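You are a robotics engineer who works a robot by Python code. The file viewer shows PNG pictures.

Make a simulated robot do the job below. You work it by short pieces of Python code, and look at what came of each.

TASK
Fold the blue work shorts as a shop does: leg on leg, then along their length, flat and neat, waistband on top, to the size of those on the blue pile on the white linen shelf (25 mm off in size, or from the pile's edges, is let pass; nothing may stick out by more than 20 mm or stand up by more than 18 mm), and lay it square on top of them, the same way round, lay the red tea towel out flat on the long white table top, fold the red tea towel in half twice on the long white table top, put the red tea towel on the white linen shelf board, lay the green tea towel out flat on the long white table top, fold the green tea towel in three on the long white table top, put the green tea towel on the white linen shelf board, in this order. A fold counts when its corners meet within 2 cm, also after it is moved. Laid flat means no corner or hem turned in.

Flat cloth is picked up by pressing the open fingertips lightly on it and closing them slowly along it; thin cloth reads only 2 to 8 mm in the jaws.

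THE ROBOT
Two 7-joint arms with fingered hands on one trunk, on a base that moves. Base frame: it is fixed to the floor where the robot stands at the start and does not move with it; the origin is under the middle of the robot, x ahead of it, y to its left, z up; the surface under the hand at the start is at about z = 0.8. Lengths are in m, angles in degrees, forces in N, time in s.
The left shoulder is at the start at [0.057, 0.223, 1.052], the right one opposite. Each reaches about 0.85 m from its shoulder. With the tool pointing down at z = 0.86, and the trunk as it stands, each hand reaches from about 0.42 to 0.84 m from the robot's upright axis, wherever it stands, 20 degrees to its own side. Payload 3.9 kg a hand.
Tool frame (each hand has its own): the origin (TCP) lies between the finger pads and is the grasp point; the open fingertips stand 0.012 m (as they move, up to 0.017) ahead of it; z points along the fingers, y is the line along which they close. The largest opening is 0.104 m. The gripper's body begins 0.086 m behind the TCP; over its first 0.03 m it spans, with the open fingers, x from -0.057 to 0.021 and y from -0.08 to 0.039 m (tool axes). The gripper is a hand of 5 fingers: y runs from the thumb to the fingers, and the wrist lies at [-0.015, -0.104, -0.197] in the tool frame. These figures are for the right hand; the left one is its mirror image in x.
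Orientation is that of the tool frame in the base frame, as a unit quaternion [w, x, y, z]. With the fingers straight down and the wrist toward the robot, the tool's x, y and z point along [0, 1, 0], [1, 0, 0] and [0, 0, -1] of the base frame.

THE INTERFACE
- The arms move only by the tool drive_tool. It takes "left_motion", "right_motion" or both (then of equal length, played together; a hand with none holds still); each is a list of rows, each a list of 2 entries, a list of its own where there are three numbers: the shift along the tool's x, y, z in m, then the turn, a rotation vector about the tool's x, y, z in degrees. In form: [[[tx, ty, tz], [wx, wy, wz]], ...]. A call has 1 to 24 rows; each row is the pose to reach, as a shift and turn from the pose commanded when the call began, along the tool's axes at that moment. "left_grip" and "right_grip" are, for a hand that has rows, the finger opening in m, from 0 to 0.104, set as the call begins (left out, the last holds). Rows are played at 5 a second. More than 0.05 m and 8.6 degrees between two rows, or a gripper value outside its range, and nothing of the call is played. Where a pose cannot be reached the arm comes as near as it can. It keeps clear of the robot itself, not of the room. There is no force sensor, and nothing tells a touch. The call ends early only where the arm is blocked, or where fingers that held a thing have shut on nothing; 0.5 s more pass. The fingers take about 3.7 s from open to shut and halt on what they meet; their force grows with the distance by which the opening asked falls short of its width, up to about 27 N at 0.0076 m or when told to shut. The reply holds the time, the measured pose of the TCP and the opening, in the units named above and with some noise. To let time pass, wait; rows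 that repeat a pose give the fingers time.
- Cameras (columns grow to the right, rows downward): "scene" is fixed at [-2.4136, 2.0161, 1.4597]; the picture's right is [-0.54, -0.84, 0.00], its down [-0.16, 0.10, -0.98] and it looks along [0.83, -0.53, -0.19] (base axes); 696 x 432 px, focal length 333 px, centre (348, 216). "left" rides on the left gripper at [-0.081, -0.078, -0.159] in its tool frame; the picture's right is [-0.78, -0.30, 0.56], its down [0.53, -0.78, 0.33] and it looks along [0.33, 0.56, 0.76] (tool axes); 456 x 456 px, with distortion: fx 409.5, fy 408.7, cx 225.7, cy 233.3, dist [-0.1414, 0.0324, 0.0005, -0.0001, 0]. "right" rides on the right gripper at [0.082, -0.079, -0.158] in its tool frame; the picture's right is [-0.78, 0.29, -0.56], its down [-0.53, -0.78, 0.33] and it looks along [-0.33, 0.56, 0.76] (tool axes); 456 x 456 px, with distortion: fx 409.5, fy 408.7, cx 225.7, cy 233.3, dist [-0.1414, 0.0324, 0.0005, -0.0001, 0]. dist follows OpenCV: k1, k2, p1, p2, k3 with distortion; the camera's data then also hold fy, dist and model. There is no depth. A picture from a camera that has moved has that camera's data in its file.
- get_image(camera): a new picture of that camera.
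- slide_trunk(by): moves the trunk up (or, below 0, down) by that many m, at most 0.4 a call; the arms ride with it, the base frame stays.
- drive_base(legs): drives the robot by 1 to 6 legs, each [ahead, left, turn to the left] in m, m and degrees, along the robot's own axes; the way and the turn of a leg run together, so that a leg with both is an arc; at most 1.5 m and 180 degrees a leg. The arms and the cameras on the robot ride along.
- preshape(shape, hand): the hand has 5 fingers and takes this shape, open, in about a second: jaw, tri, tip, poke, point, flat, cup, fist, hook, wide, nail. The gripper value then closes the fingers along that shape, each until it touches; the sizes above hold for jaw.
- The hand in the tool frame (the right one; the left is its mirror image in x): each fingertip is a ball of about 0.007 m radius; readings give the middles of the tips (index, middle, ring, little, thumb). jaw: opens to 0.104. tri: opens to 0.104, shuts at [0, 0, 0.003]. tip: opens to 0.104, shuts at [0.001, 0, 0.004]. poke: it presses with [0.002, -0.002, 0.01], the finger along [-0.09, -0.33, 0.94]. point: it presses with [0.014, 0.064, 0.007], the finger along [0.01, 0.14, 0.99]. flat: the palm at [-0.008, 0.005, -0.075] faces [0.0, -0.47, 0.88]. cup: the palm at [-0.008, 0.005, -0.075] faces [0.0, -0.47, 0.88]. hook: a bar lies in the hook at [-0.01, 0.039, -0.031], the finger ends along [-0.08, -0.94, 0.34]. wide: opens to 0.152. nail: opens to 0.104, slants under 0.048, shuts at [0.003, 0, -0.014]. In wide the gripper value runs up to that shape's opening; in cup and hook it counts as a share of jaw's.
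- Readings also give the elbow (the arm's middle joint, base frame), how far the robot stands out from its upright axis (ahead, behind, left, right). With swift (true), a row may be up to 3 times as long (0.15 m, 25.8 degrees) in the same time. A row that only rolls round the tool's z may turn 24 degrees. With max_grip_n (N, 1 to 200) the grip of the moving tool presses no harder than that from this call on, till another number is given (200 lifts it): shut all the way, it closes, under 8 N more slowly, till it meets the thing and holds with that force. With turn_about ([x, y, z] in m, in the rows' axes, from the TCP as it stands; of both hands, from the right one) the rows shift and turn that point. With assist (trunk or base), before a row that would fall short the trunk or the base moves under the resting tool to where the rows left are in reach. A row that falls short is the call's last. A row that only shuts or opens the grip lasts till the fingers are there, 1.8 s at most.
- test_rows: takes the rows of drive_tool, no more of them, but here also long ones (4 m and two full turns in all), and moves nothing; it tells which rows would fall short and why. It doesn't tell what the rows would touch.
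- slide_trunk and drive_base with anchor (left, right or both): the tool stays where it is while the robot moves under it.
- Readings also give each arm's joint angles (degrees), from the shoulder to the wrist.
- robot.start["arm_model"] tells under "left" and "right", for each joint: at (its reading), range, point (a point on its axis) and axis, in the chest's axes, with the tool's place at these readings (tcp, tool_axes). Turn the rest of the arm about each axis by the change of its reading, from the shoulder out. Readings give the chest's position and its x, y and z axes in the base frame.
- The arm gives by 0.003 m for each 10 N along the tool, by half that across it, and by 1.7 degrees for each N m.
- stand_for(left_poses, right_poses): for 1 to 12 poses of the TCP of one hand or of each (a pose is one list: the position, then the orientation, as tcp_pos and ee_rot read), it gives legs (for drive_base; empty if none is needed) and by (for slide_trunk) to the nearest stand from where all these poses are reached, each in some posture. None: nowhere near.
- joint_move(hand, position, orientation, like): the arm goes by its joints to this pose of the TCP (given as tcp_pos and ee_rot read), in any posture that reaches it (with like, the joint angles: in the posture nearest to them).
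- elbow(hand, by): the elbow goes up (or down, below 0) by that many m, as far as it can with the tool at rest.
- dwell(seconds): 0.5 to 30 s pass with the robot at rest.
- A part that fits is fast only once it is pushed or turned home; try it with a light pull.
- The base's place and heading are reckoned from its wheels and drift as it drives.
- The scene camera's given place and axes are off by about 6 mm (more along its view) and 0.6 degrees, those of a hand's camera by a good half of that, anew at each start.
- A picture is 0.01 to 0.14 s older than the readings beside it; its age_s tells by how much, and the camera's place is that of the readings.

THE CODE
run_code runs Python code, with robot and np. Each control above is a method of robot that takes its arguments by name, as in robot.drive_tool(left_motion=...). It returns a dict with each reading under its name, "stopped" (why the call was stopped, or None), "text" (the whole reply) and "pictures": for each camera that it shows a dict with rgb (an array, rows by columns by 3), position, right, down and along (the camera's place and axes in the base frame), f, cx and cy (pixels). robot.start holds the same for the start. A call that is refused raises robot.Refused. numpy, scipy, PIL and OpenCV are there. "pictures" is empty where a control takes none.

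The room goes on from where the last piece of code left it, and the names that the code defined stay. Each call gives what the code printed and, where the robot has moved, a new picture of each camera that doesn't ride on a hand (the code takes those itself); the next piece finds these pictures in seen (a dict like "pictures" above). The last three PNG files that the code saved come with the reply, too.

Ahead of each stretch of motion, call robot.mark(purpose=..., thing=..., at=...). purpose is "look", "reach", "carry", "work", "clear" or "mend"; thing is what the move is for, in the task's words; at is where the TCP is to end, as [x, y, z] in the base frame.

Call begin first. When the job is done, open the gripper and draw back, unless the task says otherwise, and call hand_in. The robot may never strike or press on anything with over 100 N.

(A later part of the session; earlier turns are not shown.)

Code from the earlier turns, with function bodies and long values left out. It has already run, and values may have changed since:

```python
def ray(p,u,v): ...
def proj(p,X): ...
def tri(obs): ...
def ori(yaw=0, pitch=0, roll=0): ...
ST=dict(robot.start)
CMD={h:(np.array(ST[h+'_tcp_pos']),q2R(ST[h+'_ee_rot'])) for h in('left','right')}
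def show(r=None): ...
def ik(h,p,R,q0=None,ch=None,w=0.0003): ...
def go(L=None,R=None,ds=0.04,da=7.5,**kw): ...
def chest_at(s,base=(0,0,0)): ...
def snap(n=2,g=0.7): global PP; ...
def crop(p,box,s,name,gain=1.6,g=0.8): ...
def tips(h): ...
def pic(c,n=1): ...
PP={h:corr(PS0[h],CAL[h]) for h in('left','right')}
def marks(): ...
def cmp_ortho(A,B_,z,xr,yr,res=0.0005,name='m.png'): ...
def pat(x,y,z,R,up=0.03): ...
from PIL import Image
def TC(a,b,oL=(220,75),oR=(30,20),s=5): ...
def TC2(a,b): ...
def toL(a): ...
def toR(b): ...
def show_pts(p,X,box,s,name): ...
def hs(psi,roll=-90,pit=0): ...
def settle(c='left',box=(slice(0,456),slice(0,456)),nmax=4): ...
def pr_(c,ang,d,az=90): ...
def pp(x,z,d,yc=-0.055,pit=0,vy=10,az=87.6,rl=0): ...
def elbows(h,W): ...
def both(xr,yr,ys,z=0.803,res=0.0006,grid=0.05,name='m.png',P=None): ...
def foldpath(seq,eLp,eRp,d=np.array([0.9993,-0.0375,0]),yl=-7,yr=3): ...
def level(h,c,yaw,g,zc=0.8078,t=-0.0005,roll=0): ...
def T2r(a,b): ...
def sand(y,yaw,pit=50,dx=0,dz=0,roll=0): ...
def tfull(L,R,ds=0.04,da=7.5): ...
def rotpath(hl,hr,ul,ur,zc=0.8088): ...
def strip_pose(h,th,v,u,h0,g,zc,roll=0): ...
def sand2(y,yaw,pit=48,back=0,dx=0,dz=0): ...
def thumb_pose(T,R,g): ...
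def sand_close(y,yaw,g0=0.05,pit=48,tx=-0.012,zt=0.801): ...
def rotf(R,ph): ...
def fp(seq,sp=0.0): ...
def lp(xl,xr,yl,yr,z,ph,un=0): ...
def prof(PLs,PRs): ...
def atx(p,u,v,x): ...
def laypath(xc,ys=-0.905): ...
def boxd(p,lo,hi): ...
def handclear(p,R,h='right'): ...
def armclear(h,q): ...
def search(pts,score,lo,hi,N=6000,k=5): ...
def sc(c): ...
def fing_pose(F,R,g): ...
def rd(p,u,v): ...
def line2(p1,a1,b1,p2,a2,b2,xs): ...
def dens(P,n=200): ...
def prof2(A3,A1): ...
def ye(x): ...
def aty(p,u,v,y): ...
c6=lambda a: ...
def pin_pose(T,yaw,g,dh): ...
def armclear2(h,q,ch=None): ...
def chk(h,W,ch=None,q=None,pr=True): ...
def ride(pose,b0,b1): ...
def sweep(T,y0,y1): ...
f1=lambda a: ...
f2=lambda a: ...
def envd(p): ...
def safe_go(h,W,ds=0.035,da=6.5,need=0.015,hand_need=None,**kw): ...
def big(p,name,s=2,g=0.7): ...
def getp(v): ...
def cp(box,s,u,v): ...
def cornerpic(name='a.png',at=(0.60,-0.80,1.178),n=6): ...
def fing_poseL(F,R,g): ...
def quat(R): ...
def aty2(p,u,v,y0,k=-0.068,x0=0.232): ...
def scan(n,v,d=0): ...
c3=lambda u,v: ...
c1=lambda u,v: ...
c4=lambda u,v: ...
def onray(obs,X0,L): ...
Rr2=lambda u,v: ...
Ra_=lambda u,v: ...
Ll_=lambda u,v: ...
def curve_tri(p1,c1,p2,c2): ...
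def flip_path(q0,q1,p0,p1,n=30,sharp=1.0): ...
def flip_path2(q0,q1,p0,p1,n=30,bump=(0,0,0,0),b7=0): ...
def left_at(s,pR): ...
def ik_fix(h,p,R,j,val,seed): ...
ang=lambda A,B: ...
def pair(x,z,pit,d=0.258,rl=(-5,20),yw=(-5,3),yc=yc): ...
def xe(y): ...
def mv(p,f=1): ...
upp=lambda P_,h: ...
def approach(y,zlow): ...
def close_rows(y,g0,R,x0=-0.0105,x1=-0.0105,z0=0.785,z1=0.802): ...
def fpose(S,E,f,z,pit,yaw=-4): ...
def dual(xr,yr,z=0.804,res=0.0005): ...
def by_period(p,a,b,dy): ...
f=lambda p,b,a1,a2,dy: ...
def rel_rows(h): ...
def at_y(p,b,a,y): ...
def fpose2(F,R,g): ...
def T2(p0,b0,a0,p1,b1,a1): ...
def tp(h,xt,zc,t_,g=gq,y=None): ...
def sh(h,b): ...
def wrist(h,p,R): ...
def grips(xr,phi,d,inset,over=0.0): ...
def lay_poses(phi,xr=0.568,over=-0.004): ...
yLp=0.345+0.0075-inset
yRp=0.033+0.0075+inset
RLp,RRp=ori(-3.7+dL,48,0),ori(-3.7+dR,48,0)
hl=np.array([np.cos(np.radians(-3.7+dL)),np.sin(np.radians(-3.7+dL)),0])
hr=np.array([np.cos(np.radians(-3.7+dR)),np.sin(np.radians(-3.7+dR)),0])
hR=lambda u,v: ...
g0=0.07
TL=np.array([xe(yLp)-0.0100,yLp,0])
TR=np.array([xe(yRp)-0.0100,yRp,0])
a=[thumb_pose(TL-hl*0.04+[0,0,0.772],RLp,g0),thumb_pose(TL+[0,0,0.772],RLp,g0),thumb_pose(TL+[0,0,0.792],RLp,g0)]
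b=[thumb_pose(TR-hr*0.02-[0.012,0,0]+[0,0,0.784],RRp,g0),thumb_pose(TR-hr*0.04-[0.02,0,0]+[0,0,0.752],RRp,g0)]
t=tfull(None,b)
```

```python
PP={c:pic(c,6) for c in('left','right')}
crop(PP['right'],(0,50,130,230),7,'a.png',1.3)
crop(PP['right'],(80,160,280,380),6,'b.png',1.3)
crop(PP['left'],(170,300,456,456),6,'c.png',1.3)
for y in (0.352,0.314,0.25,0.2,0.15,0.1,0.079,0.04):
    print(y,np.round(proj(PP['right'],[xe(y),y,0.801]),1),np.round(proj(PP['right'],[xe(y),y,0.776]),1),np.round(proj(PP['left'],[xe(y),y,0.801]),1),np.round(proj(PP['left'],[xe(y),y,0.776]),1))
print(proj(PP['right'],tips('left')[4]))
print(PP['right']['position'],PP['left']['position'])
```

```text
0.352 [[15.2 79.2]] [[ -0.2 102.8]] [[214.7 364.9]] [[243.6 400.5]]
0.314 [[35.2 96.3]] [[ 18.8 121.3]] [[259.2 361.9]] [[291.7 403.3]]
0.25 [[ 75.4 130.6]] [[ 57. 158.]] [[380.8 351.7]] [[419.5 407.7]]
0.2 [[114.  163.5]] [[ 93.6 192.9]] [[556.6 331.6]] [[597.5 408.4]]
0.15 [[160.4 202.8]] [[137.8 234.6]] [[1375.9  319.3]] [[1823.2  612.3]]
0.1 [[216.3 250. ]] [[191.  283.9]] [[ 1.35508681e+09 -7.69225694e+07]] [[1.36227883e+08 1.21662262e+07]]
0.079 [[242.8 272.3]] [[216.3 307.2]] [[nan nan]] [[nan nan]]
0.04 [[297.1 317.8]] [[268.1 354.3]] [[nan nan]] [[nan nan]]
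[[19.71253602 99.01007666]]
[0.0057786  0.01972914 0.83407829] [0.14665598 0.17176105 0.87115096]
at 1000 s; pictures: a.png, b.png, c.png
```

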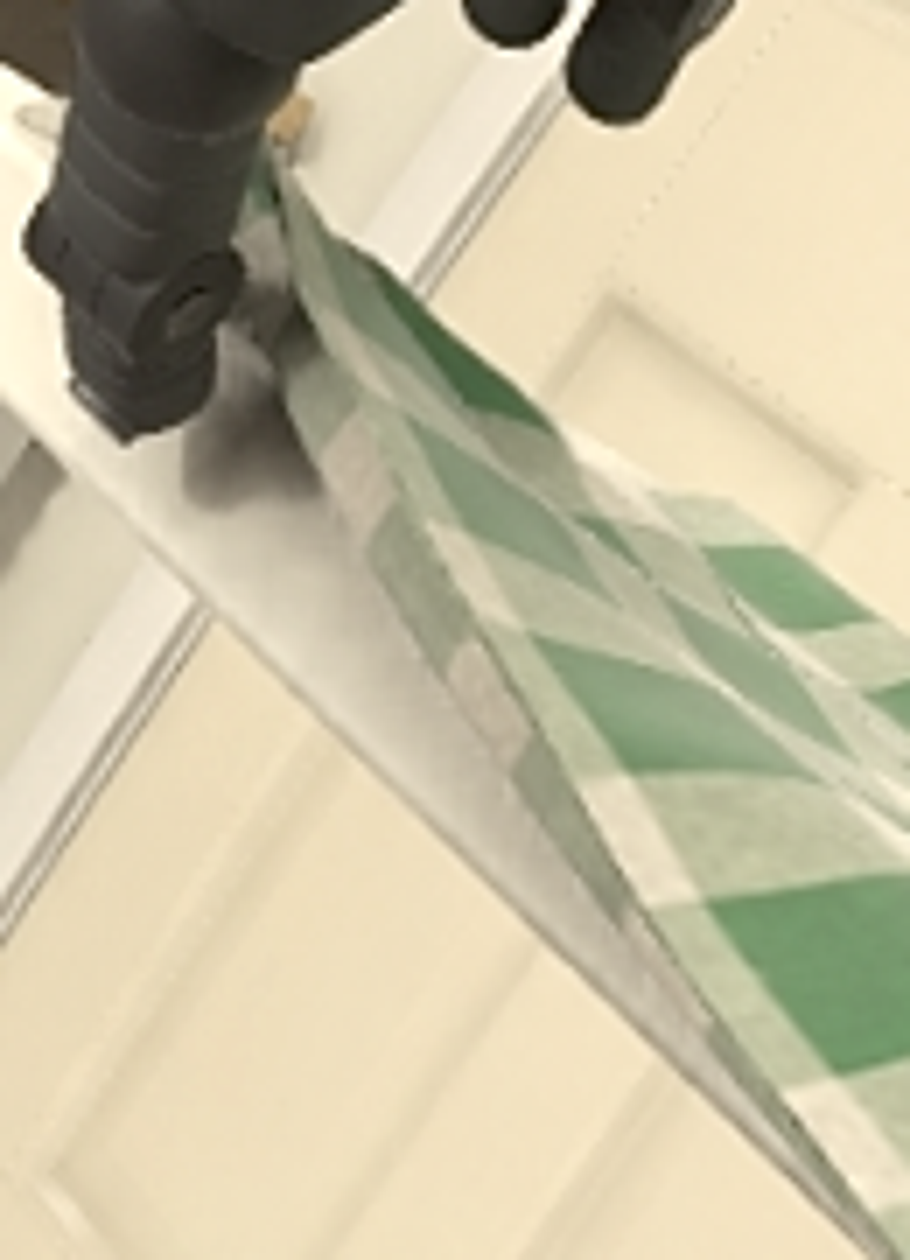

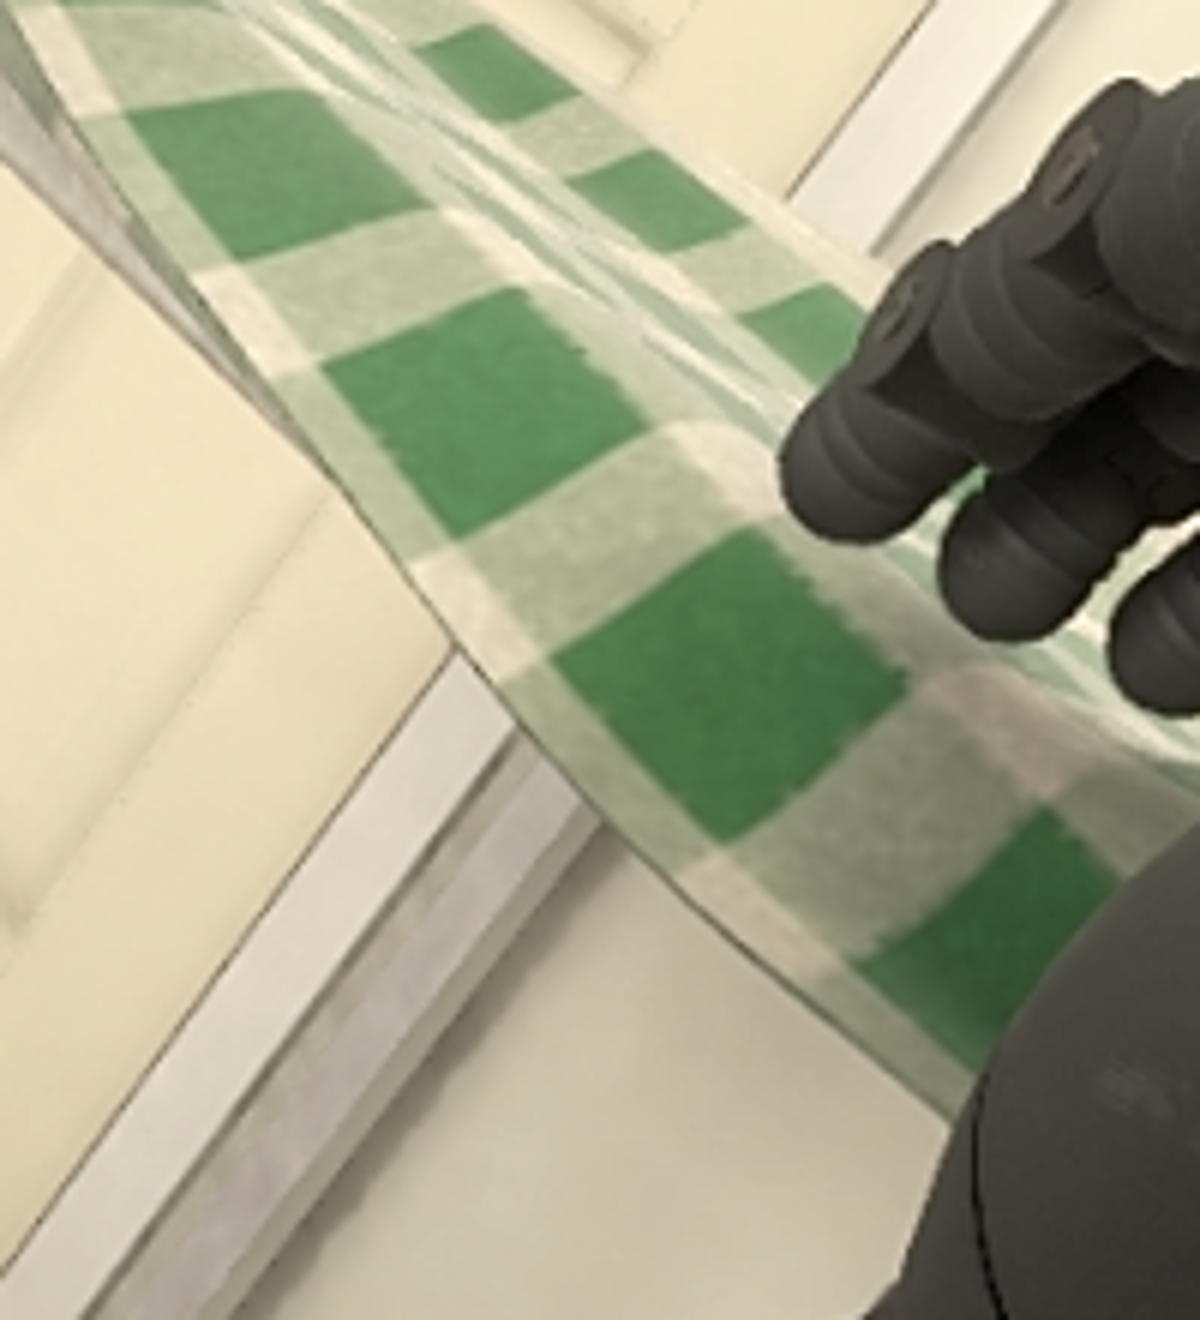

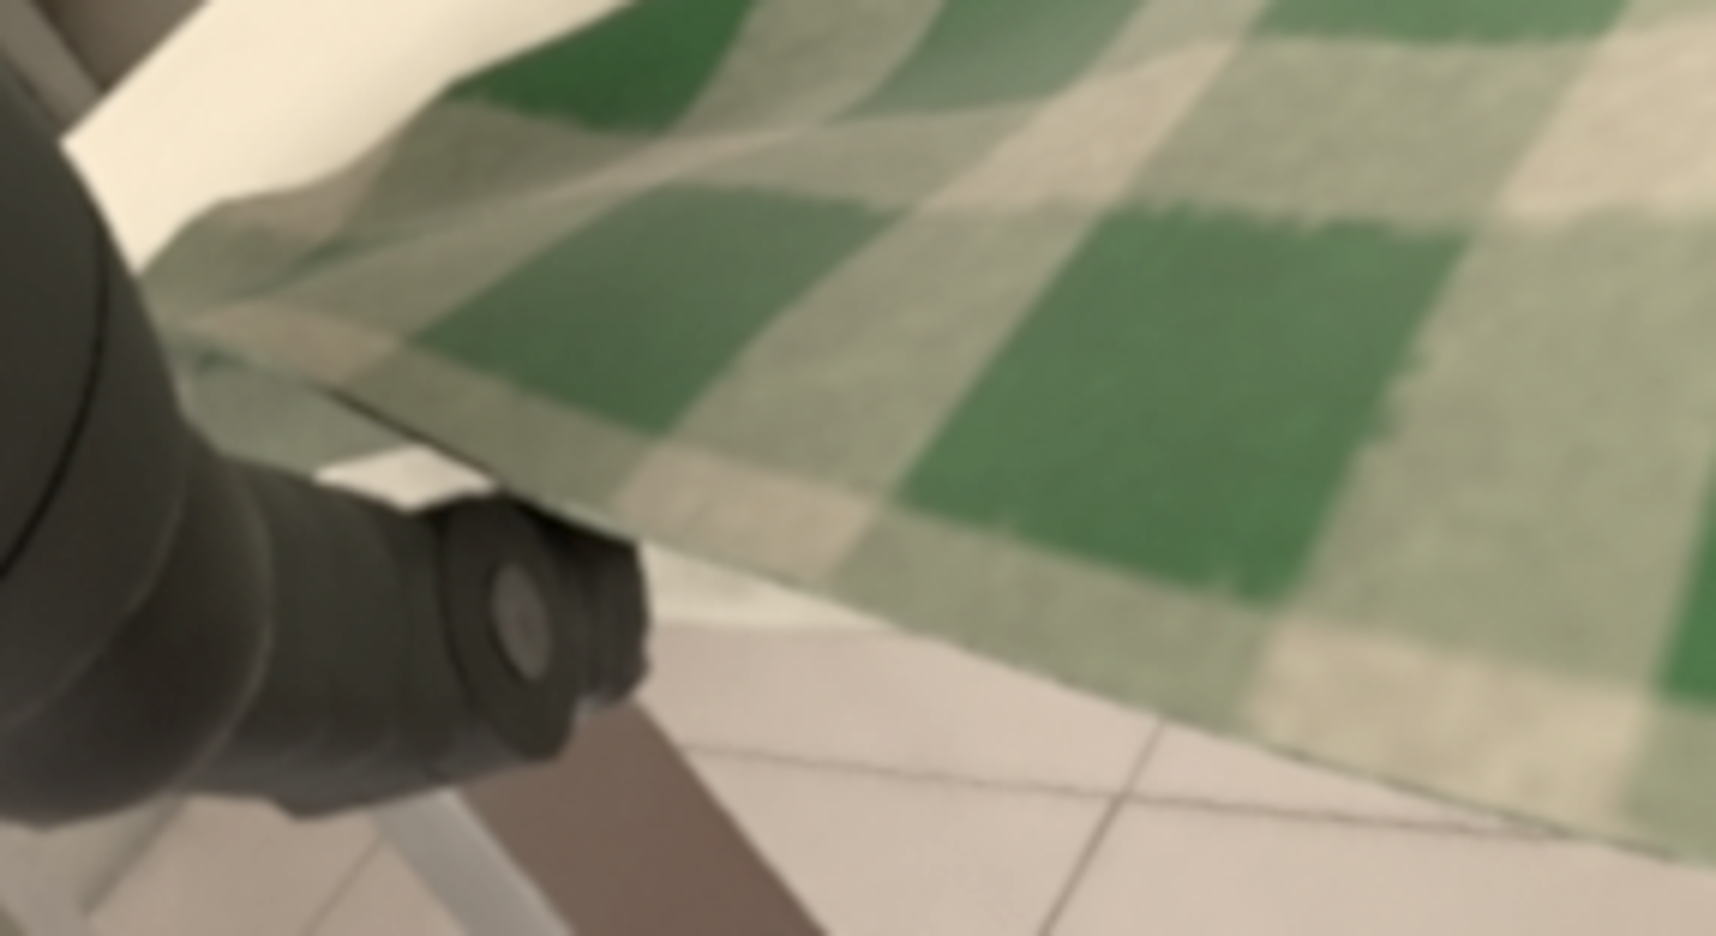

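```python
Lc=lambda u,v:(PP['left'],170+u/6-0.5,300+v/6-0.5)
Ra=lambda u,v:(PP['right'],u/7-0.5,50+v/7-0.5)
Rb=lambda u,v:(PP['right'],80+u/6-0.5,160+v/6-0.5)
for l_,r_ in [((610,503),(422,550)),((830,582),(470,625)),((1240,742),(578,782)),((1615,845),(650,910)),((1240,742),(422,550)),((610,503),(345,390)),((660,438),(440,520)),((893,497),(525,630)),((1278,612),(615,772)),((1655,690),(708,905))]:
    X,e=tri([Lc(*l_),Ra(*r_)]);print(l_,r_,X.round(4),e,'over',round(xe(X[1])-X[0],4))
def aty(o_,y):
    p,u,v=o_;r=ray(p,u,v);o=np.array(p['position']);X=o+r*(y-o[1])/r[1];return X.round(4),round(xe(y)-X[0],4)
for pt in [(235,250),(275,365),(318,460),(362,555),(448,672),(510,780),(620,920)]:
    print(pt,[aty(Ra(*pt),y) for y in (0.34,0.32,0.30,0.28,0.26,0.24)])
```

```text
(610, 503) (422, 550) [0.2266 0.2745 0.8011] [0.0142, 0.0142] over 0.01
(830, 582) (470, 625) [0.2264 0.262  0.7964] [0.0134, 0.0134] over 0.0093
(1240, 742) (578, 782) [0.2241 0.2375 0.7897] [0.0148, 0.0148] over 0.0101
(1615, 845) (650, 910) [0.2262 0.2228 0.7824] [0.0153, 0.0153] over 0.0071
(1240, 742) (422, 550) [0.2101 0.2409 0.799 ] [0.0017, 0.0017] over 0.0243
(610, 503) (345, 390) [0.221  0.2801 0.8061] [0.0049, 0.0049] over 0.0159
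(660, 438) (440, 520) [0.2314 0.277  0.8024] [0.0115, 0.0115] over 0.0053
(893, 497) (525, 630) [0.2314 0.2597 0.7982] [0.013, 0.013] over 0.0042
(1278, 612) (615, 772) [0.2315 0.2394 0.7908] [0.0137, 0.0137] over 0.0028
(1655, 690) (708, 905) [0.2337 0.2225 0.7844] [0.0149, 0.0149] over -0.0004
(235, 250) [(array([0.2513, 0.34  , 0.8057]), np.float64(-0.0106)), (array([0.236 , 0.32  , 0.8075]), np.float64(0.0035)), (array([0.2206, 0.3   , 0.8092]), np.float64(0.0176)), (array([0.2053, 0.28  , 0.811 ]), np.float64(0.0316)), (array([0.19  , 0.26  , 0.8128]), np.float64(0.0457)), (array([0.1746, 0.24  , 0.8146]), np.float64(0.0597))]
(275, 365) [(array([0.2663, 0.34  , 0.7955]), np.float64(-0.0255)), (array([0.25  , 0.32  , 0.7979]), np.float64(-0.0105)), (array([0.2337, 0.3   , 0.8003]), np.float64(0.0045)), (array([0.2175, 0.28  , 0.8027]), np.float64(0.0195)), (array([0.2012, 0.26  , 0.8051]), np.float64(0.0344)), (array([0.1849, 0.24  , 0.8075]), np.float64(0.0494))]
(318, 460) [(array([0.2808, 0.34  , 0.7871]), np.float64(-0.04)), (array([0.2636, 0.32  , 0.7901]), np.float64(-0.0241)), (array([0.2464, 0.3   , 0.793 ]), np.float64(-0.0082)), (array([0.2293, 0.28  , 0.7959]), np.float64(0.0076)), (array([0.2121, 0.26  , 0.7989]), np.float64(0.0235)), (array([0.1949, 0.24  , 0.8018]), np.float64(0.0394))]
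(362, 555) [(array([0.2964, 0.34  , 0.7782]), np.float64(-0.0557)), (array([0.2783, 0.32  , 0.7817]), np.float64(-0.0388)), (array([0.2601, 0.3   , 0.7852]), np.float64(-0.0219)), (array([0.242 , 0.28  , 0.7887]), np.float64(-0.0051)), (array([0.2238, 0.26  , 0.7922]), np.float64(0.0118)), (array([0.2057, 0.24  , 0.7957]), np.float64(0.0287))]
(448, 672) [(array([0.3224, 0.34  , 0.7684]), np.float64(-0.0817)), (array([0.3027, 0.32  , 0.7725]), np.float64(-0.0632)), (array([0.2829, 0.3   , 0.7766]), np.float64(-0.0447)), (array([0.2631, 0.28  , 0.7807]), np.float64(-0.0262)), (array([0.2433, 0.26  , 0.7848]), np.float64(-0.0077)), (array([0.2236, 0.24  , 0.7889]), np.float64(0.0108))]
(510, 780) [(array([0.3459, 0.34  , 0.7571]), np.float64(-0.1052)), (array([0.3247, 0.32  , 0.7619]), np.float64(-0.0852)), (array([0.3034, 0.3   , 0.7667]), np.float64(-0.0652)), (array([0.2822, 0.28  , 0.7715]), np.float64(-0.0453)), (array([0.261 , 0.26  , 0.7763]), np.float64(-0.0253)), (array([0.2397, 0.24  , 0.7812]), np.float64(-0.0054))]
(620, 920) [(array([0.3862, 0.34  , 0.7426]), np.float64(-0.1454)), (array([0.3624, 0.32  , 0.7483]), np.float64(-0.1229)), (array([0.3387, 0.3   , 0.754 ]), np.float64(-0.1005)), (array([0.3149, 0.28  , 0.7597]), np.float64(-0.078)), (array([0.2911, 0.26  , 0.7654]), np.float64(-0.0555)), (array([0.2674, 0.24  , 0.7711]), np.float64(-0.033))]
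at 1000 s; pictures: none, as the robot has not moved
```

```python
base=(-0.1853,0.0453,14.2)
for s in (0.088,0.0,-0.08):
    ch=chest_at(s,base)
    for p_ in (48,58,66,74):
        o=[]
        for h,yaw,y in(('left',30.3,0.314),('right',40.3,0.079)):
            R_=ori(yaw,p_,0)
            for z in (0.75,0.80):
                w=thumb_pose([xe(y)-0.01,y,z],R_,0.07 if z<0.78 else 0.0)
                q,e,ea=ik(h,*w,ch=ch);o.append((q.astype(int).tolist(),e,ea))
        print(s,p_,*o,sep='\n     ')
for p_ in (58,66,74):
    print(p_,tfull([thumb_pose([xe(.3)-0.02,.3,0.745],ori(30.3,p_,0),0.07)],[thumb_pose([xe(.06)-0.03,.06,0.745],ori(40.3,p_,0),0.07)]))
print(ST['stands out'])
```

```text
0.088
     48
     ([49, 36, -96, 108, -41, -96, 108], 0.0, 0.0)
     ([49, 37, -96, 114, -42, -100, 104], 0.0, 0.0)
     ([19, 42, -67, 116, -64, -40, 97], 0.0, 0.0)
     ([17, 46, -67, 123, -61, -43, 94], 0.0, 0.0)
0.088
     58
     ([47, 34, -100, 103, -52, -100, 112], 0.0, 0.0)
     ([47, 35, -100, 108, -53, -104, 108], 0.0, 0.0)
     ([17, 42, -69, 111, -87, -44, 116], 0.0, 0.0)
     ([15, 45, -68, 117, -85, -44, 113], 0.0, 0.0)
0.088
     66
     ([46, 31, -103, 97, -59, -105, 114], 0.0, 0.0)
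     ([47, 33, -103, 102, -60, -107, 111], 0.0, 0.0)
     ([19, 41, -75, 105, -100, -53, 128], 0.0, 0.0)
     ([17, 44, -73, 111, -98, -52, 125], 0.0, 0.0)
0.088
     74
     ([45, 29, -105, 91, -66, -109, 117], 0.0, 0.0)
     ([45, 30, -104, 96, -68, -109, 113], 0.0, 0.0)
     ([19, 39, -76, 99, -110, -61, 136], 0.0, 0.0)
     ([18, 42, -75, 104, -109, -60, 134], 0.0, 0.0)
0.0
     48
     ([57, 40, -91, 125, -37, -103, 96], 0.0, 0.0)
     ([57, 40, -91, 131, -38, -108, 91], 0.0, 0.0)
     ([26, 47, -65, 134, -45, -48, 79], 0.0, 0.0)
     ([26, 50, -66, 141, -43, -52, 77], 0.0, 0.0)
0.0
     58
     ([55, 39, -96, 122, -51, -105, 98], 0.0, 0.0)
     ([55, 39, -96, 127, -52, -108, 93], 0.0, 0.0)
     ([19, 46, -63, 130, -68, -44, 94], 0.0, 0.0)
     ([18, 50, -63, 136, -66, -46, 92], 0.0, 0.0)
0.0
     66
     ([54, 38, -99, 117, -60, -107, 99], 0.0, 0.0)
     ([54, 38, -99, 122, -61, -109, 95], 0.0, 0.0)
     ([17, 46, -65, 126, -87, -46, 109], 0.0, 0.0)
     ([16, 49, -64, 131, -85, -46, 106], 0.0, 0.0)
0.0
     74
     ([53, 36, -102, 112, -69, -110, 101], 0.0, 0.0)
     ([53, 37, -101, 116, -70, -110, 98], 0.0, 0.0)
     ([20, 46, -70, 121, -101, -53, 121], 0.0, 0.0)
     ([18, 48, -69, 125, -100, -53, 119], 0.0, 0.0)
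-0.08
     48
     ([65, 41, -84, 138, -31, -110, 83], 0.0, 0.0)
     ([58, 36, -76, 142, -37, -113, 72], 0.0038, 0.8)
     ([-7, -13, -10, 142, 31, -45, -40], 0.0243, 4.3)
     ([-10, -13, -6, 142, 46, -42, -49], 0.0443, 9.8)
-0.08
     58
     ([61, 40, -89, 136, -47, -109, 84], 0.0, 0.0)
     ([62, 39, -88, 140, -48, -113, 79], 0.0, 0.0)
     ([-9, 10, -20, 142, 12, -21, -8], 0.0111, 2.6)
     ([-13, 4, -14, 142, 44, -19, -42], 0.0258, 6.8)
-0.08
     66
     ([61, 40, -94, 133, -59, -109, 85], 0.0, 0.0)
     ([61, 39, -93, 137, -59, -112, 81], 0.0, 0.0)
     ([17, 47, -56, 142, -68, -43, 87], 0.0002, 0.0)
     ([-8, 26, -27, 142, -62, -13, 70], 0.0118, 3.4)
-0.08
     74
     ([59, 39, -96, 129, -69, -109, 87], 0.0, 0.0)
     ([59, 39, -95, 132, -70, -110, 83], 0.0, 0.0)
     ([19, 48, -61, 138, -88, -47, 104], 0.0, 0.0)
     ([18, 49, -60, 141, -85, -47, 101], 0.0, 0.0)
58 every row is in reach
66 every row is in reach
74 every row is in reach
[0.54, 0.38, 0.47, 0.52]
at 1000 s; pictures: scene
```

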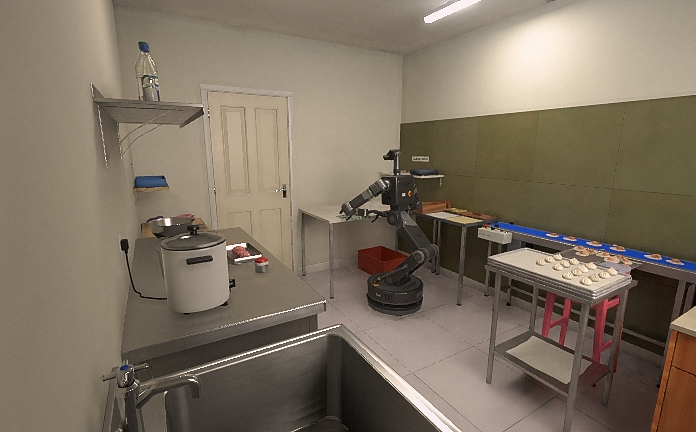

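```python
RLq=ori(30.3,68,0);RRq=ori(40.3,68,0)
FL=np.array([xe(0.32)+0.033,0.320,0.826]);FR=np.array([xe(0.088)+0.036,0.088,0.826])
L=[thumb_pose([0.221,0.311,0.772],ori(30.3,54,0),0.07),fpose2(FL,RLq,0.07)]
R=[fpose2([0.205,0.082,0.826],ori(40.3,58,0),0.07),fpose2(FR,RRq,0.07)]
for w in L+R: print(w[0].round(3),(w[0]+w[1]@[0,-0.043,0.003]).round(3),(w[0]+w[1]@[0,0.042,0.004]).round(3))
t=tfull(L,R);print(t)
if t.startswith('every'):
    robot.mark(purpose='reach',thing='green tea towel',at=L[-1][0].tolist())
    go(L,R,0.02,5)
    print(tips('left'));print(tips('right'))
    snap(3)
```

```text
[0.241 0.323 0.809] [0.221 0.311 0.772] [0.265 0.337 0.84 ]
[0.256 0.31  0.789] [0.244 0.303 0.748] [0.272 0.32  0.826]
[0.185 0.065 0.793] [0.17  0.052 0.754] [0.205 0.082 0.826]
[0.246 0.075 0.789] [0.236 0.067 0.748] [0.261 0.088 0.826]
every row is in reach
t 1001.6 stop None base [-0.1853, 0.0453, 14.2] chest [-0.1998, 0.0457, 1.1536] trunk [-0.268, 0.123]
  left [0.2561 0.3101 0.7881] err [ 0.0004 -0.0001 -0.0005] 0.2 gap 0.0678 q [42.2, 26.7, -98.7, 89.2, -61.8, -101.0, 115.2]
  right [0.2464 0.0763 0.7883] err [ 0.0006  0.0009 -0.0003] 0.4 gap 0.07 q [16.7, 41.2, -69.7, 99.4, -106.2, -50.9, 137.6]
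[[0.2756 0.3146 0.8251]
 [0.2671 0.3286 0.8255]
 [0.2551 0.3425 0.8276]
 [0.2386 0.3498 0.8334]
 [0.2442 0.3046 0.7478]]
[[0.2569 0.0936 0.8243]
 [0.2686 0.0806 0.8255]
 [0.2768 0.0656 0.8273]
 [0.2766 0.0473 0.8334]
 [0.2366 0.0674 0.7479]]
at 1002 s; pictures: scene, h.png
```

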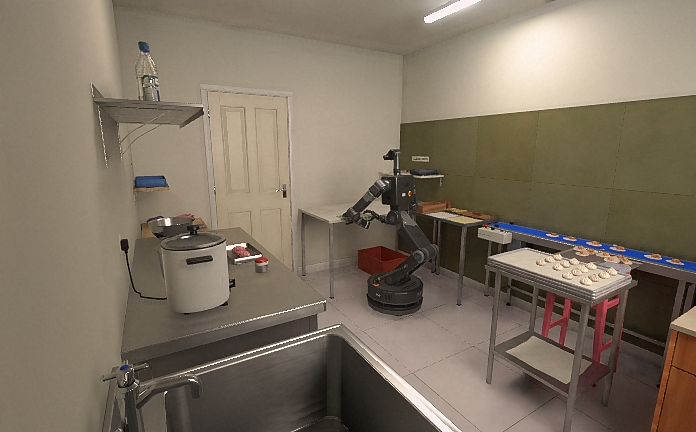

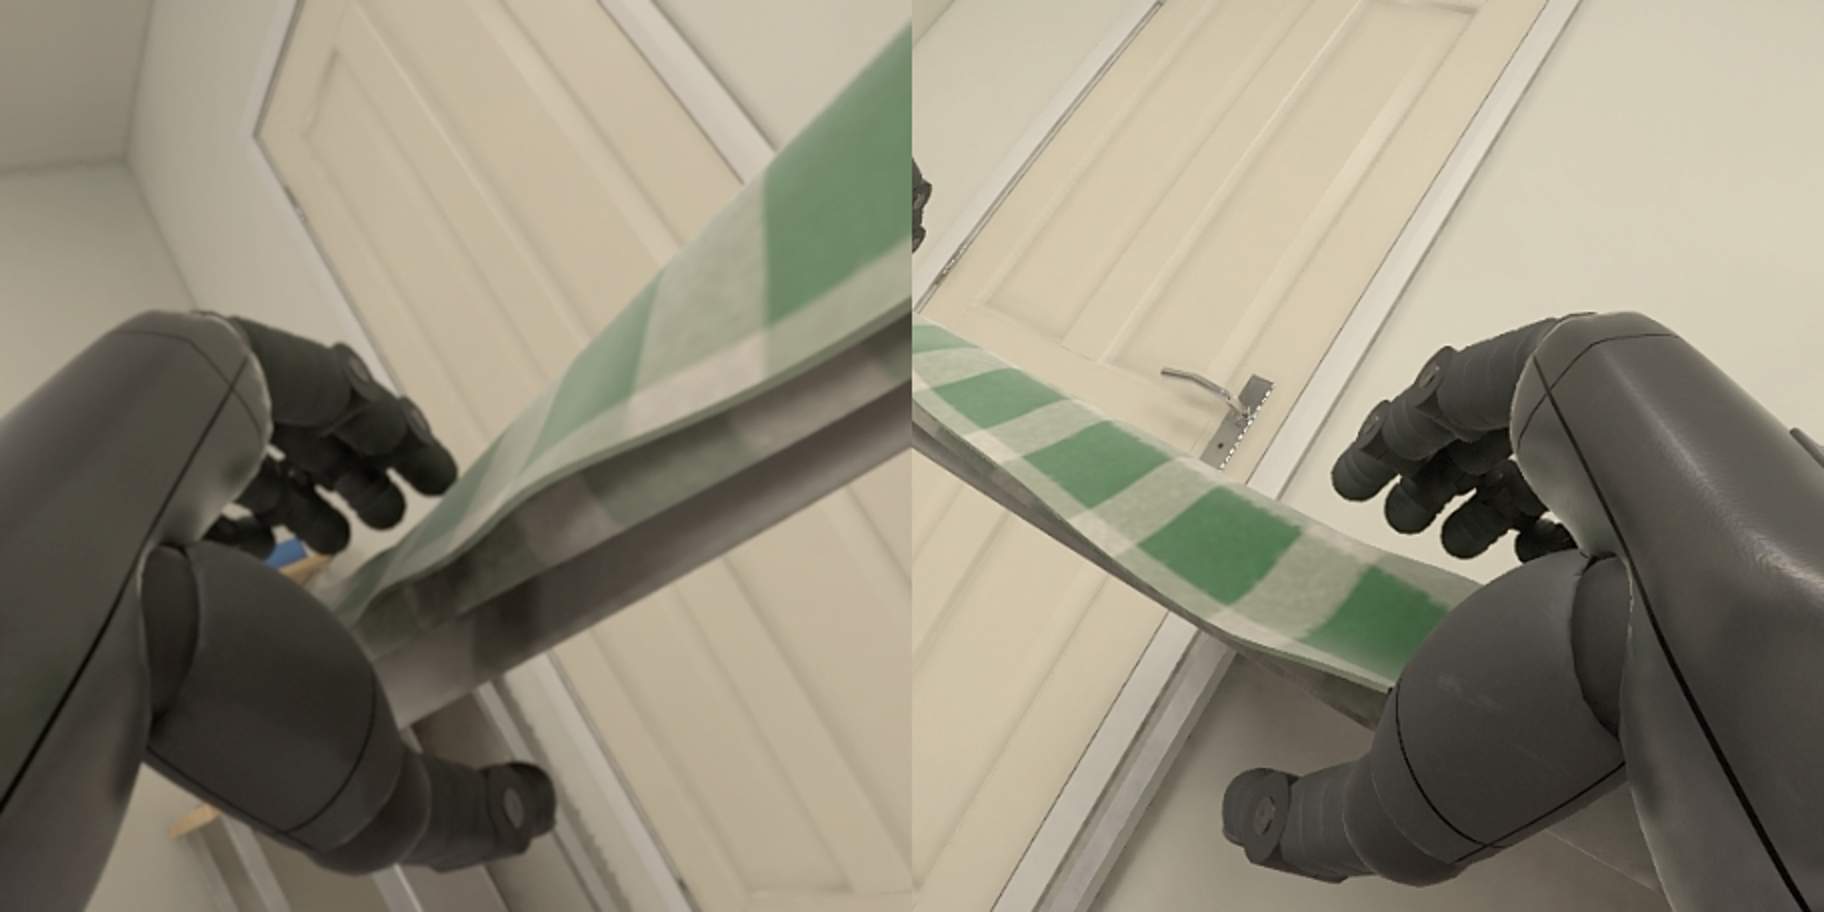

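```python
P0=PP
from PIL import ImageDraw
def ov(p,box,s,name,gain=1.6):
    crop(p,box,s,name,gain);im=Image.open(name);d_=ImageDraw.Draw(im)
    for y in np.arange(0.04,0.361,0.02):
        for z,c in((0.801,'red'),(0.776,'blue')):
            u,v=proj(p,[xe(y),y,z])[0]
            if np.isfinite(u) and abs(u)<1000:
                U,V=(u+.5-box[0])*s,(v+.5-box[1])*s;d_.ellipse([U-3,V-3,U+3,V+3],fill=c)
                if c=='blue': d_.text((U+4,V+4),'%.2f'%y,fill='yellow')
    im.save(name)
PP={c:pic(c,6) for c in('left','right')}
ov(PP['left'],(150,100,456,380),5,'a.png',1.8)
ov(PP['right'],(0,140,280,400),5,'b.png',1.8)
print(PP['left']['position'],PP['right']['position'])
```

```text
[0.14550281 0.15164811 0.77272923] [0.06326687 0.02089217 0.77680429]
at 1002 s; pictures: a.png, b.png
```

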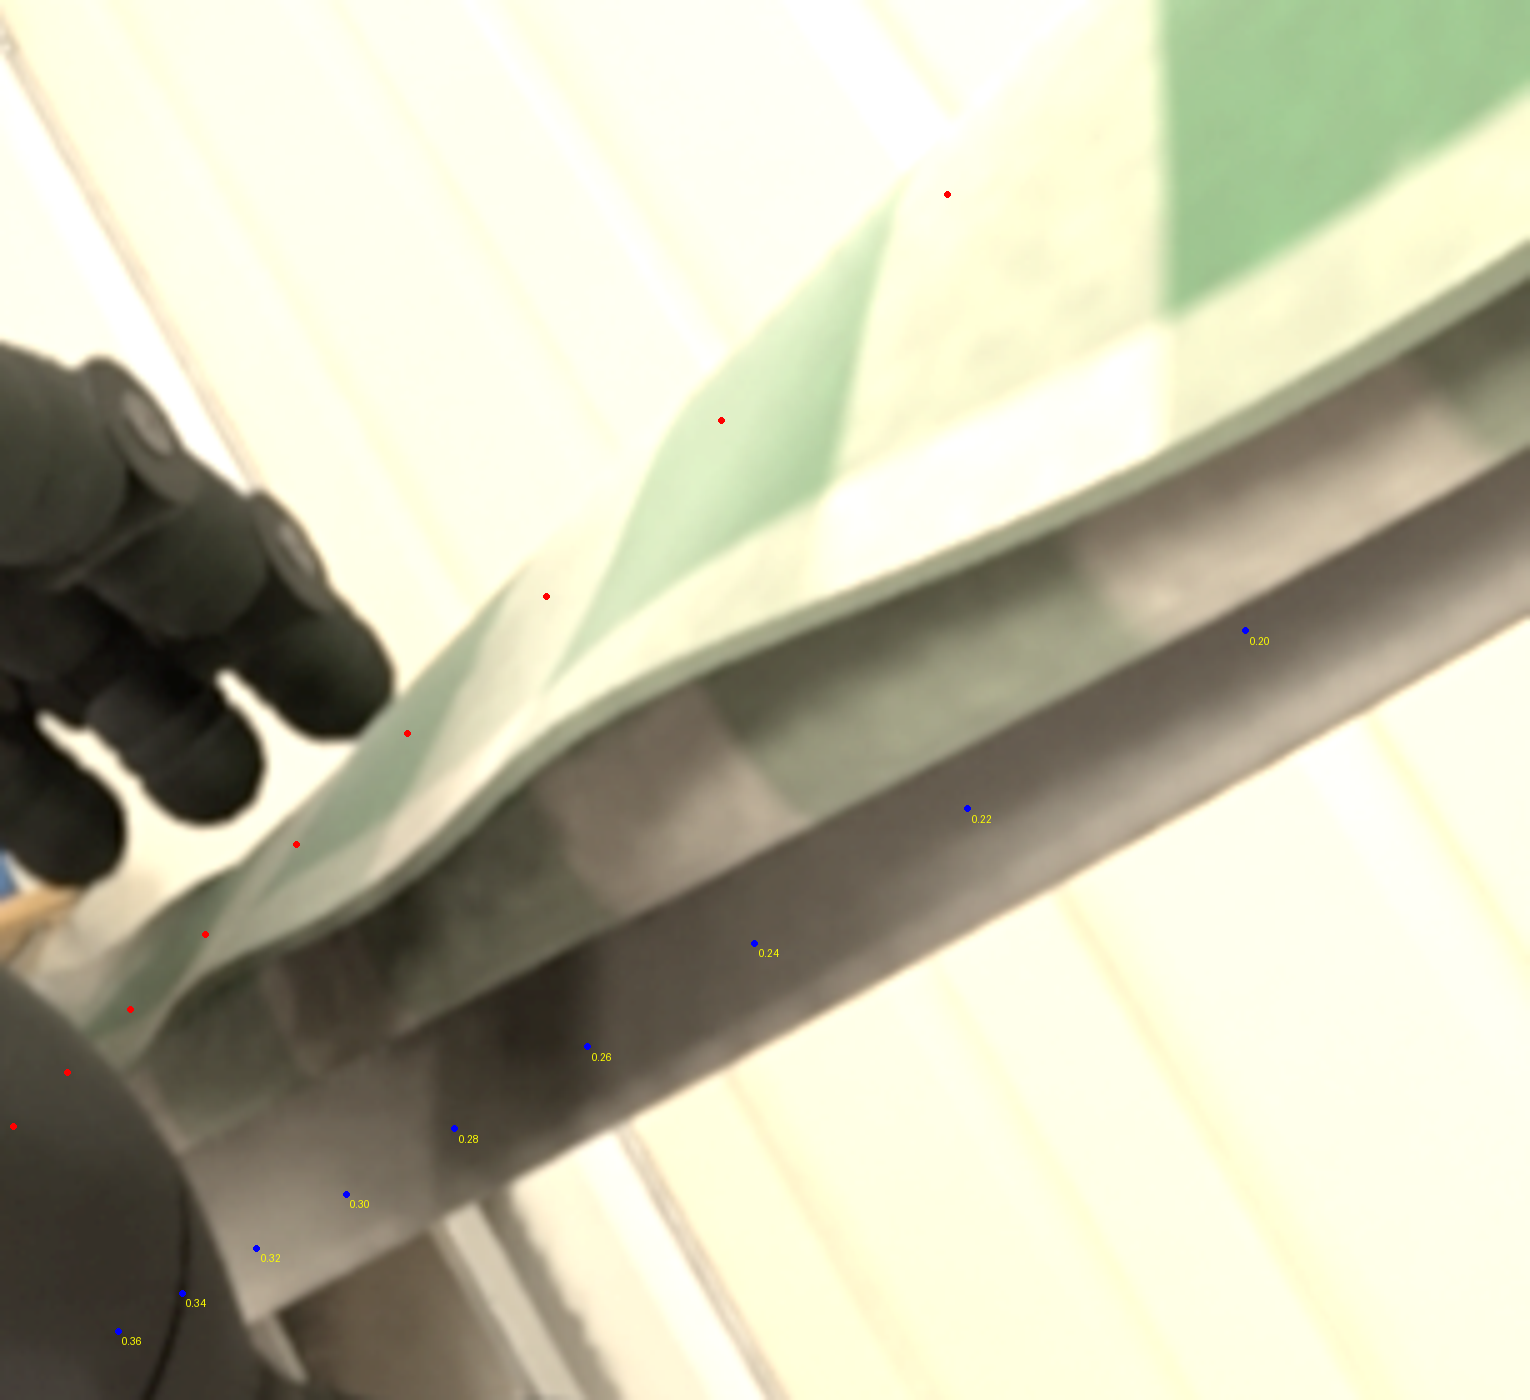

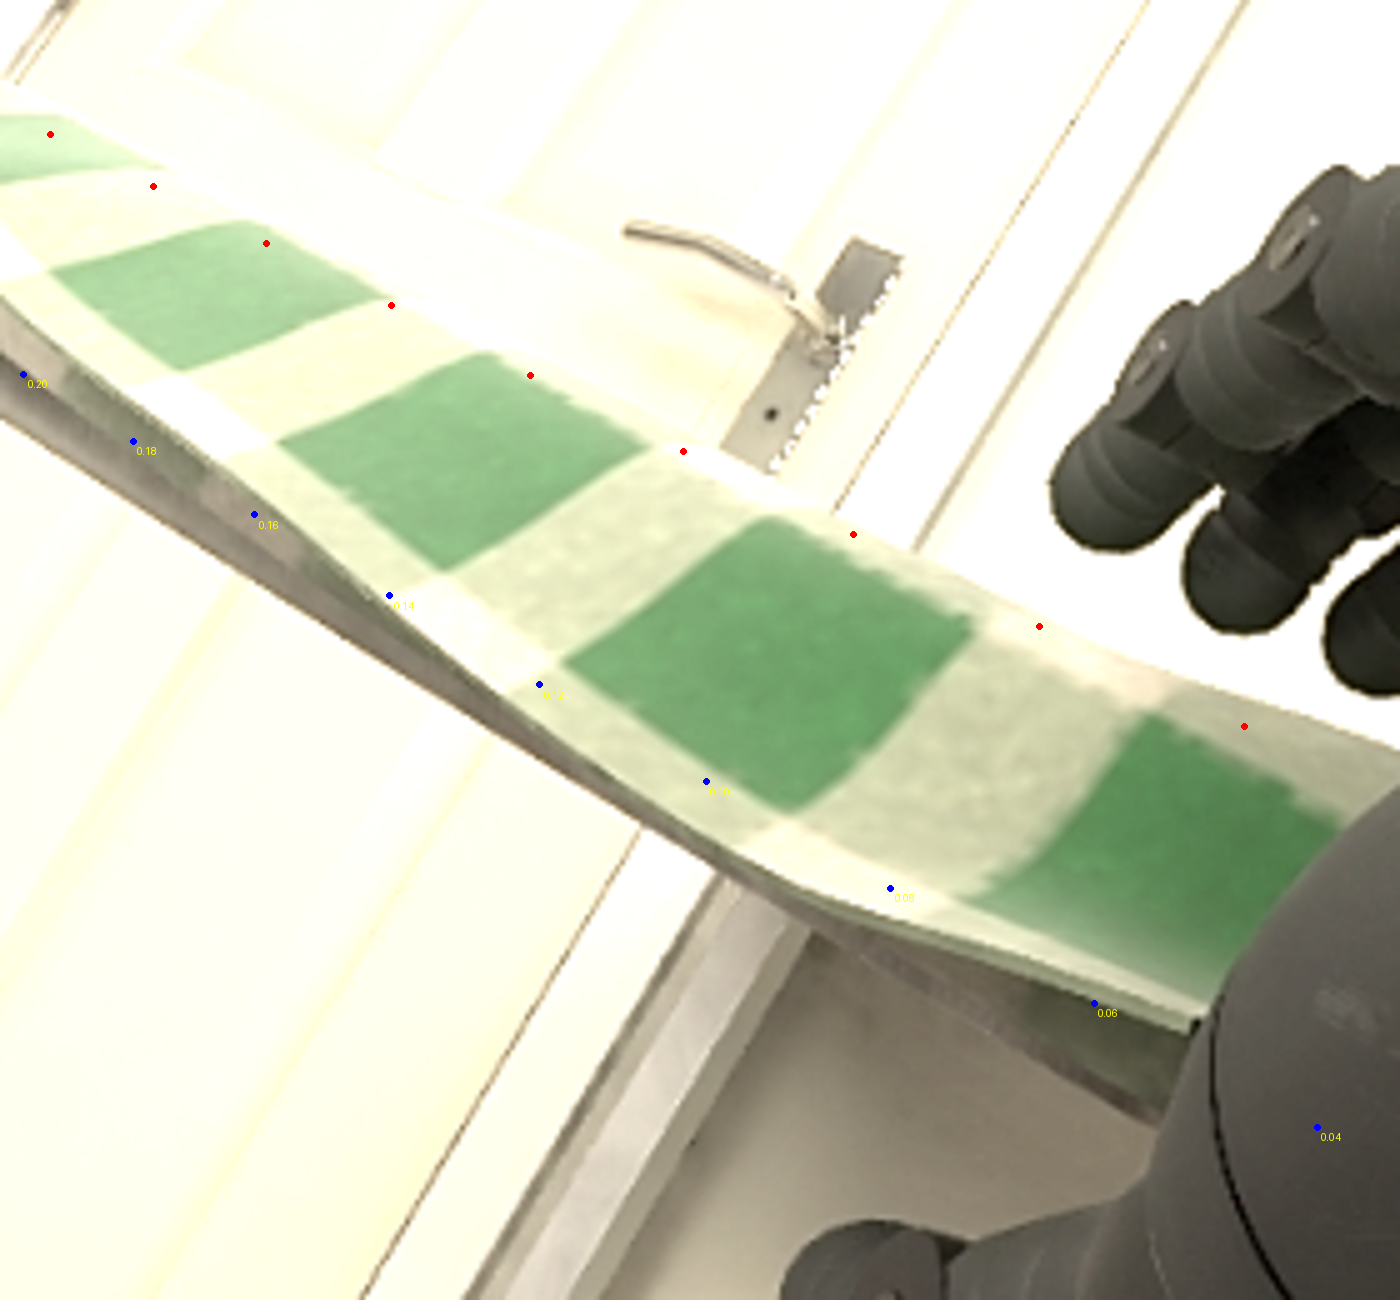

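```python
La=lambda u,v:(PP['left'],150+u/5-0.5,100+v/5-0.5)
Rb2=lambda u,v:(PP['right'],u/5-0.5,140+v/5-0.5)
R0=lambda u,v:(P0['right'],u/7-0.5,50+v/7-0.5)
def T_(*o):
    X,e=tri(list(o));print(X.round(4),e,'over',round(xe(X[1])-X[0],4))
T_(La(1490,455),Rb2(62,392))
T_(La(1165,320),Rb2(50,272))
T_(La(1165,450),Rb2(5,300))
for a_ in [(620,912),(810,820),(1150,640),(1490,455),(315,1075),(410,1030),(185,1140)]:
    p,u,v=La(*a_);r=ray(p,u,v);o=np.array(p['position'])
    print(a_,[ (o+r*((0.219+0.064*o[1]-k-o[0])/(r[0]-0.064*r[1]))).round(3).tolist() for k in (0.005,0.01,0.015)])
for a_ in [(1020,1020),(1160,1110),(1190,1030),(740,860),(940,930),(300,565),(200,485)]:
    p,u,v=Rb2(*a_);r=ray(p,u,v);o=np.array(p['position'])
    print(a_,[ (o+r*((0.219+0.064*o[1]-k-o[0])/(r[0]-0.064*r[1]))).round(3).tolist() for k in (0.005,0.015,0.025)])
```

```text
[0.2197 0.1813 0.7763] [0.0003, 0.0003] over 0.0109
[0.2134 0.1855 0.786 ] [0.0, 0.0] over 0.0174
[0.2127 0.1878 0.7817] [0.0004, 0.0004] over 0.0183
(620, 912) [[0.23, 0.244, 0.782], [0.224, 0.238, 0.781], [0.219, 0.232, 0.781]]
(810, 820) [[0.228, 0.226, 0.78], [0.223, 0.221, 0.779], [0.218, 0.216, 0.779]]
(1150, 640) [[0.227, 0.201, 0.778], [0.222, 0.198, 0.777], [0.216, 0.195, 0.777]]
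(1490, 455) [[0.226, 0.184, 0.776], [0.221, 0.182, 0.776], [0.215, 0.18, 0.776]]
(315, 1075) [[0.232, 0.286, 0.785], [0.227, 0.278, 0.784], [0.221, 0.269, 0.783]]
(410, 1030) [[0.231, 0.271, 0.783], [0.226, 0.263, 0.783], [0.22, 0.256, 0.782]]
(185, 1140) [[0.234, 0.312, 0.787], [0.228, 0.302, 0.786], [0.223, 0.292, 0.785]]
(1020, 1020) [[0.218, 0.063, 0.772], [0.208, 0.061, 0.772], [0.198, 0.058, 0.773]]
(1160, 1110) [[0.217, 0.05, 0.772], [0.207, 0.048, 0.772], [0.197, 0.046, 0.772]]
(1190, 1030) [[0.217, 0.051, 0.778], [0.207, 0.049, 0.778], [0.197, 0.047, 0.778]]
(740, 860) [[0.22, 0.091, 0.772], [0.21, 0.086, 0.772], [0.199, 0.082, 0.773]]
(940, 930) [[0.219, 0.073, 0.775], [0.208, 0.069, 0.775], [0.198, 0.066, 0.775]]
(300, 565) [[0.223, 0.147, 0.774], [0.213, 0.139, 0.774], [0.202, 0.131, 0.775]]
(200, 485) [[0.224, 0.164, 0.776], [0.214, 0.154, 0.776], [0.203, 0.145, 0.776]]
at 1002 s; pictures: none, as the robot has not moved
```

```python
p0=CMD['left'][0];ti=tips('left')[0]
dz=0.8085-ti[2]
L=[(p0+[0,0,dz],RLq),(p0+[-0.013,0.001,dz],RLq),(p0+[-0.013,0.001,dz+0.012],RLq),thumb_pose([xe(0.314)+0.001,0.314,0.752],RLq,0.068)]
pr_=CMD['right']
R=[pr_,pr_,pr_,thumb_pose([xe(0.079)+0.004,0.079,0.752],RRq,0.07)]
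t=tfull(L,R);print(t)
robot.mark(purpose='work',thing='green tea towel',at=L[1][0].tolist())
go(L[:2],None,[0.006,0.003],5,quiet=True)
print(tips('left'))
robot.mark(purpose='reach',thing='green tea towel',at=L[-1][0].tolist())
go(L[2:],R[2:],[0.006,0.008],5)
print(tips('left'));print(tips('right'))
PP={c:pic(c,6) for c in('left','right')}
ov(PP['left'],(150,100,456,456),4,'a.png',1.6)
ov(PP['right'],(0,140,280,456),4,'b.png',1.6)
```

```text
every row is in reach
[[0.2629 0.3156 0.8094]
 [0.2546 0.3311 0.8108]
 [0.2425 0.3435 0.8117]
 [0.2261 0.3508 0.8176]
 [0.2314 0.3052 0.7317]]
t 1005.2 stop None base [-0.1853, 0.0453, 14.2] chest [-0.1998, 0.0459, 1.1534] trunk [-0.268, 0.123]
  left [0.2523 0.3206 0.7915] err [ 0.001   0.0001 -0.0006] 0.1 gap 0.0688 q [39.4, 29.0, -94.5, 91.0, -64.6, -98.3, 114.0]
  right [0.2392 0.0875 0.7929] err [ 0.001  -0.0001 -0.0001] 0.3 gap 0.07 q [16.1, 40.0, -69.3, 100.8, -105.1, -50.1, 134.6]
[[0.2718 0.325  0.8287]
 [0.2637 0.3406 0.8295]
 [0.2514 0.3529 0.831 ]
 [0.235  0.3602 0.8369]
 [0.2403 0.3146 0.751 ]]
[[0.2498 0.1048 0.8288]
 [0.2615 0.0918 0.83  ]
 [0.2697 0.0768 0.8319]
 [0.2694 0.0585 0.838 ]
 [0.2293 0.0785 0.7526]]
at 1005 s; pictures: scene, a.png, b.png
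```

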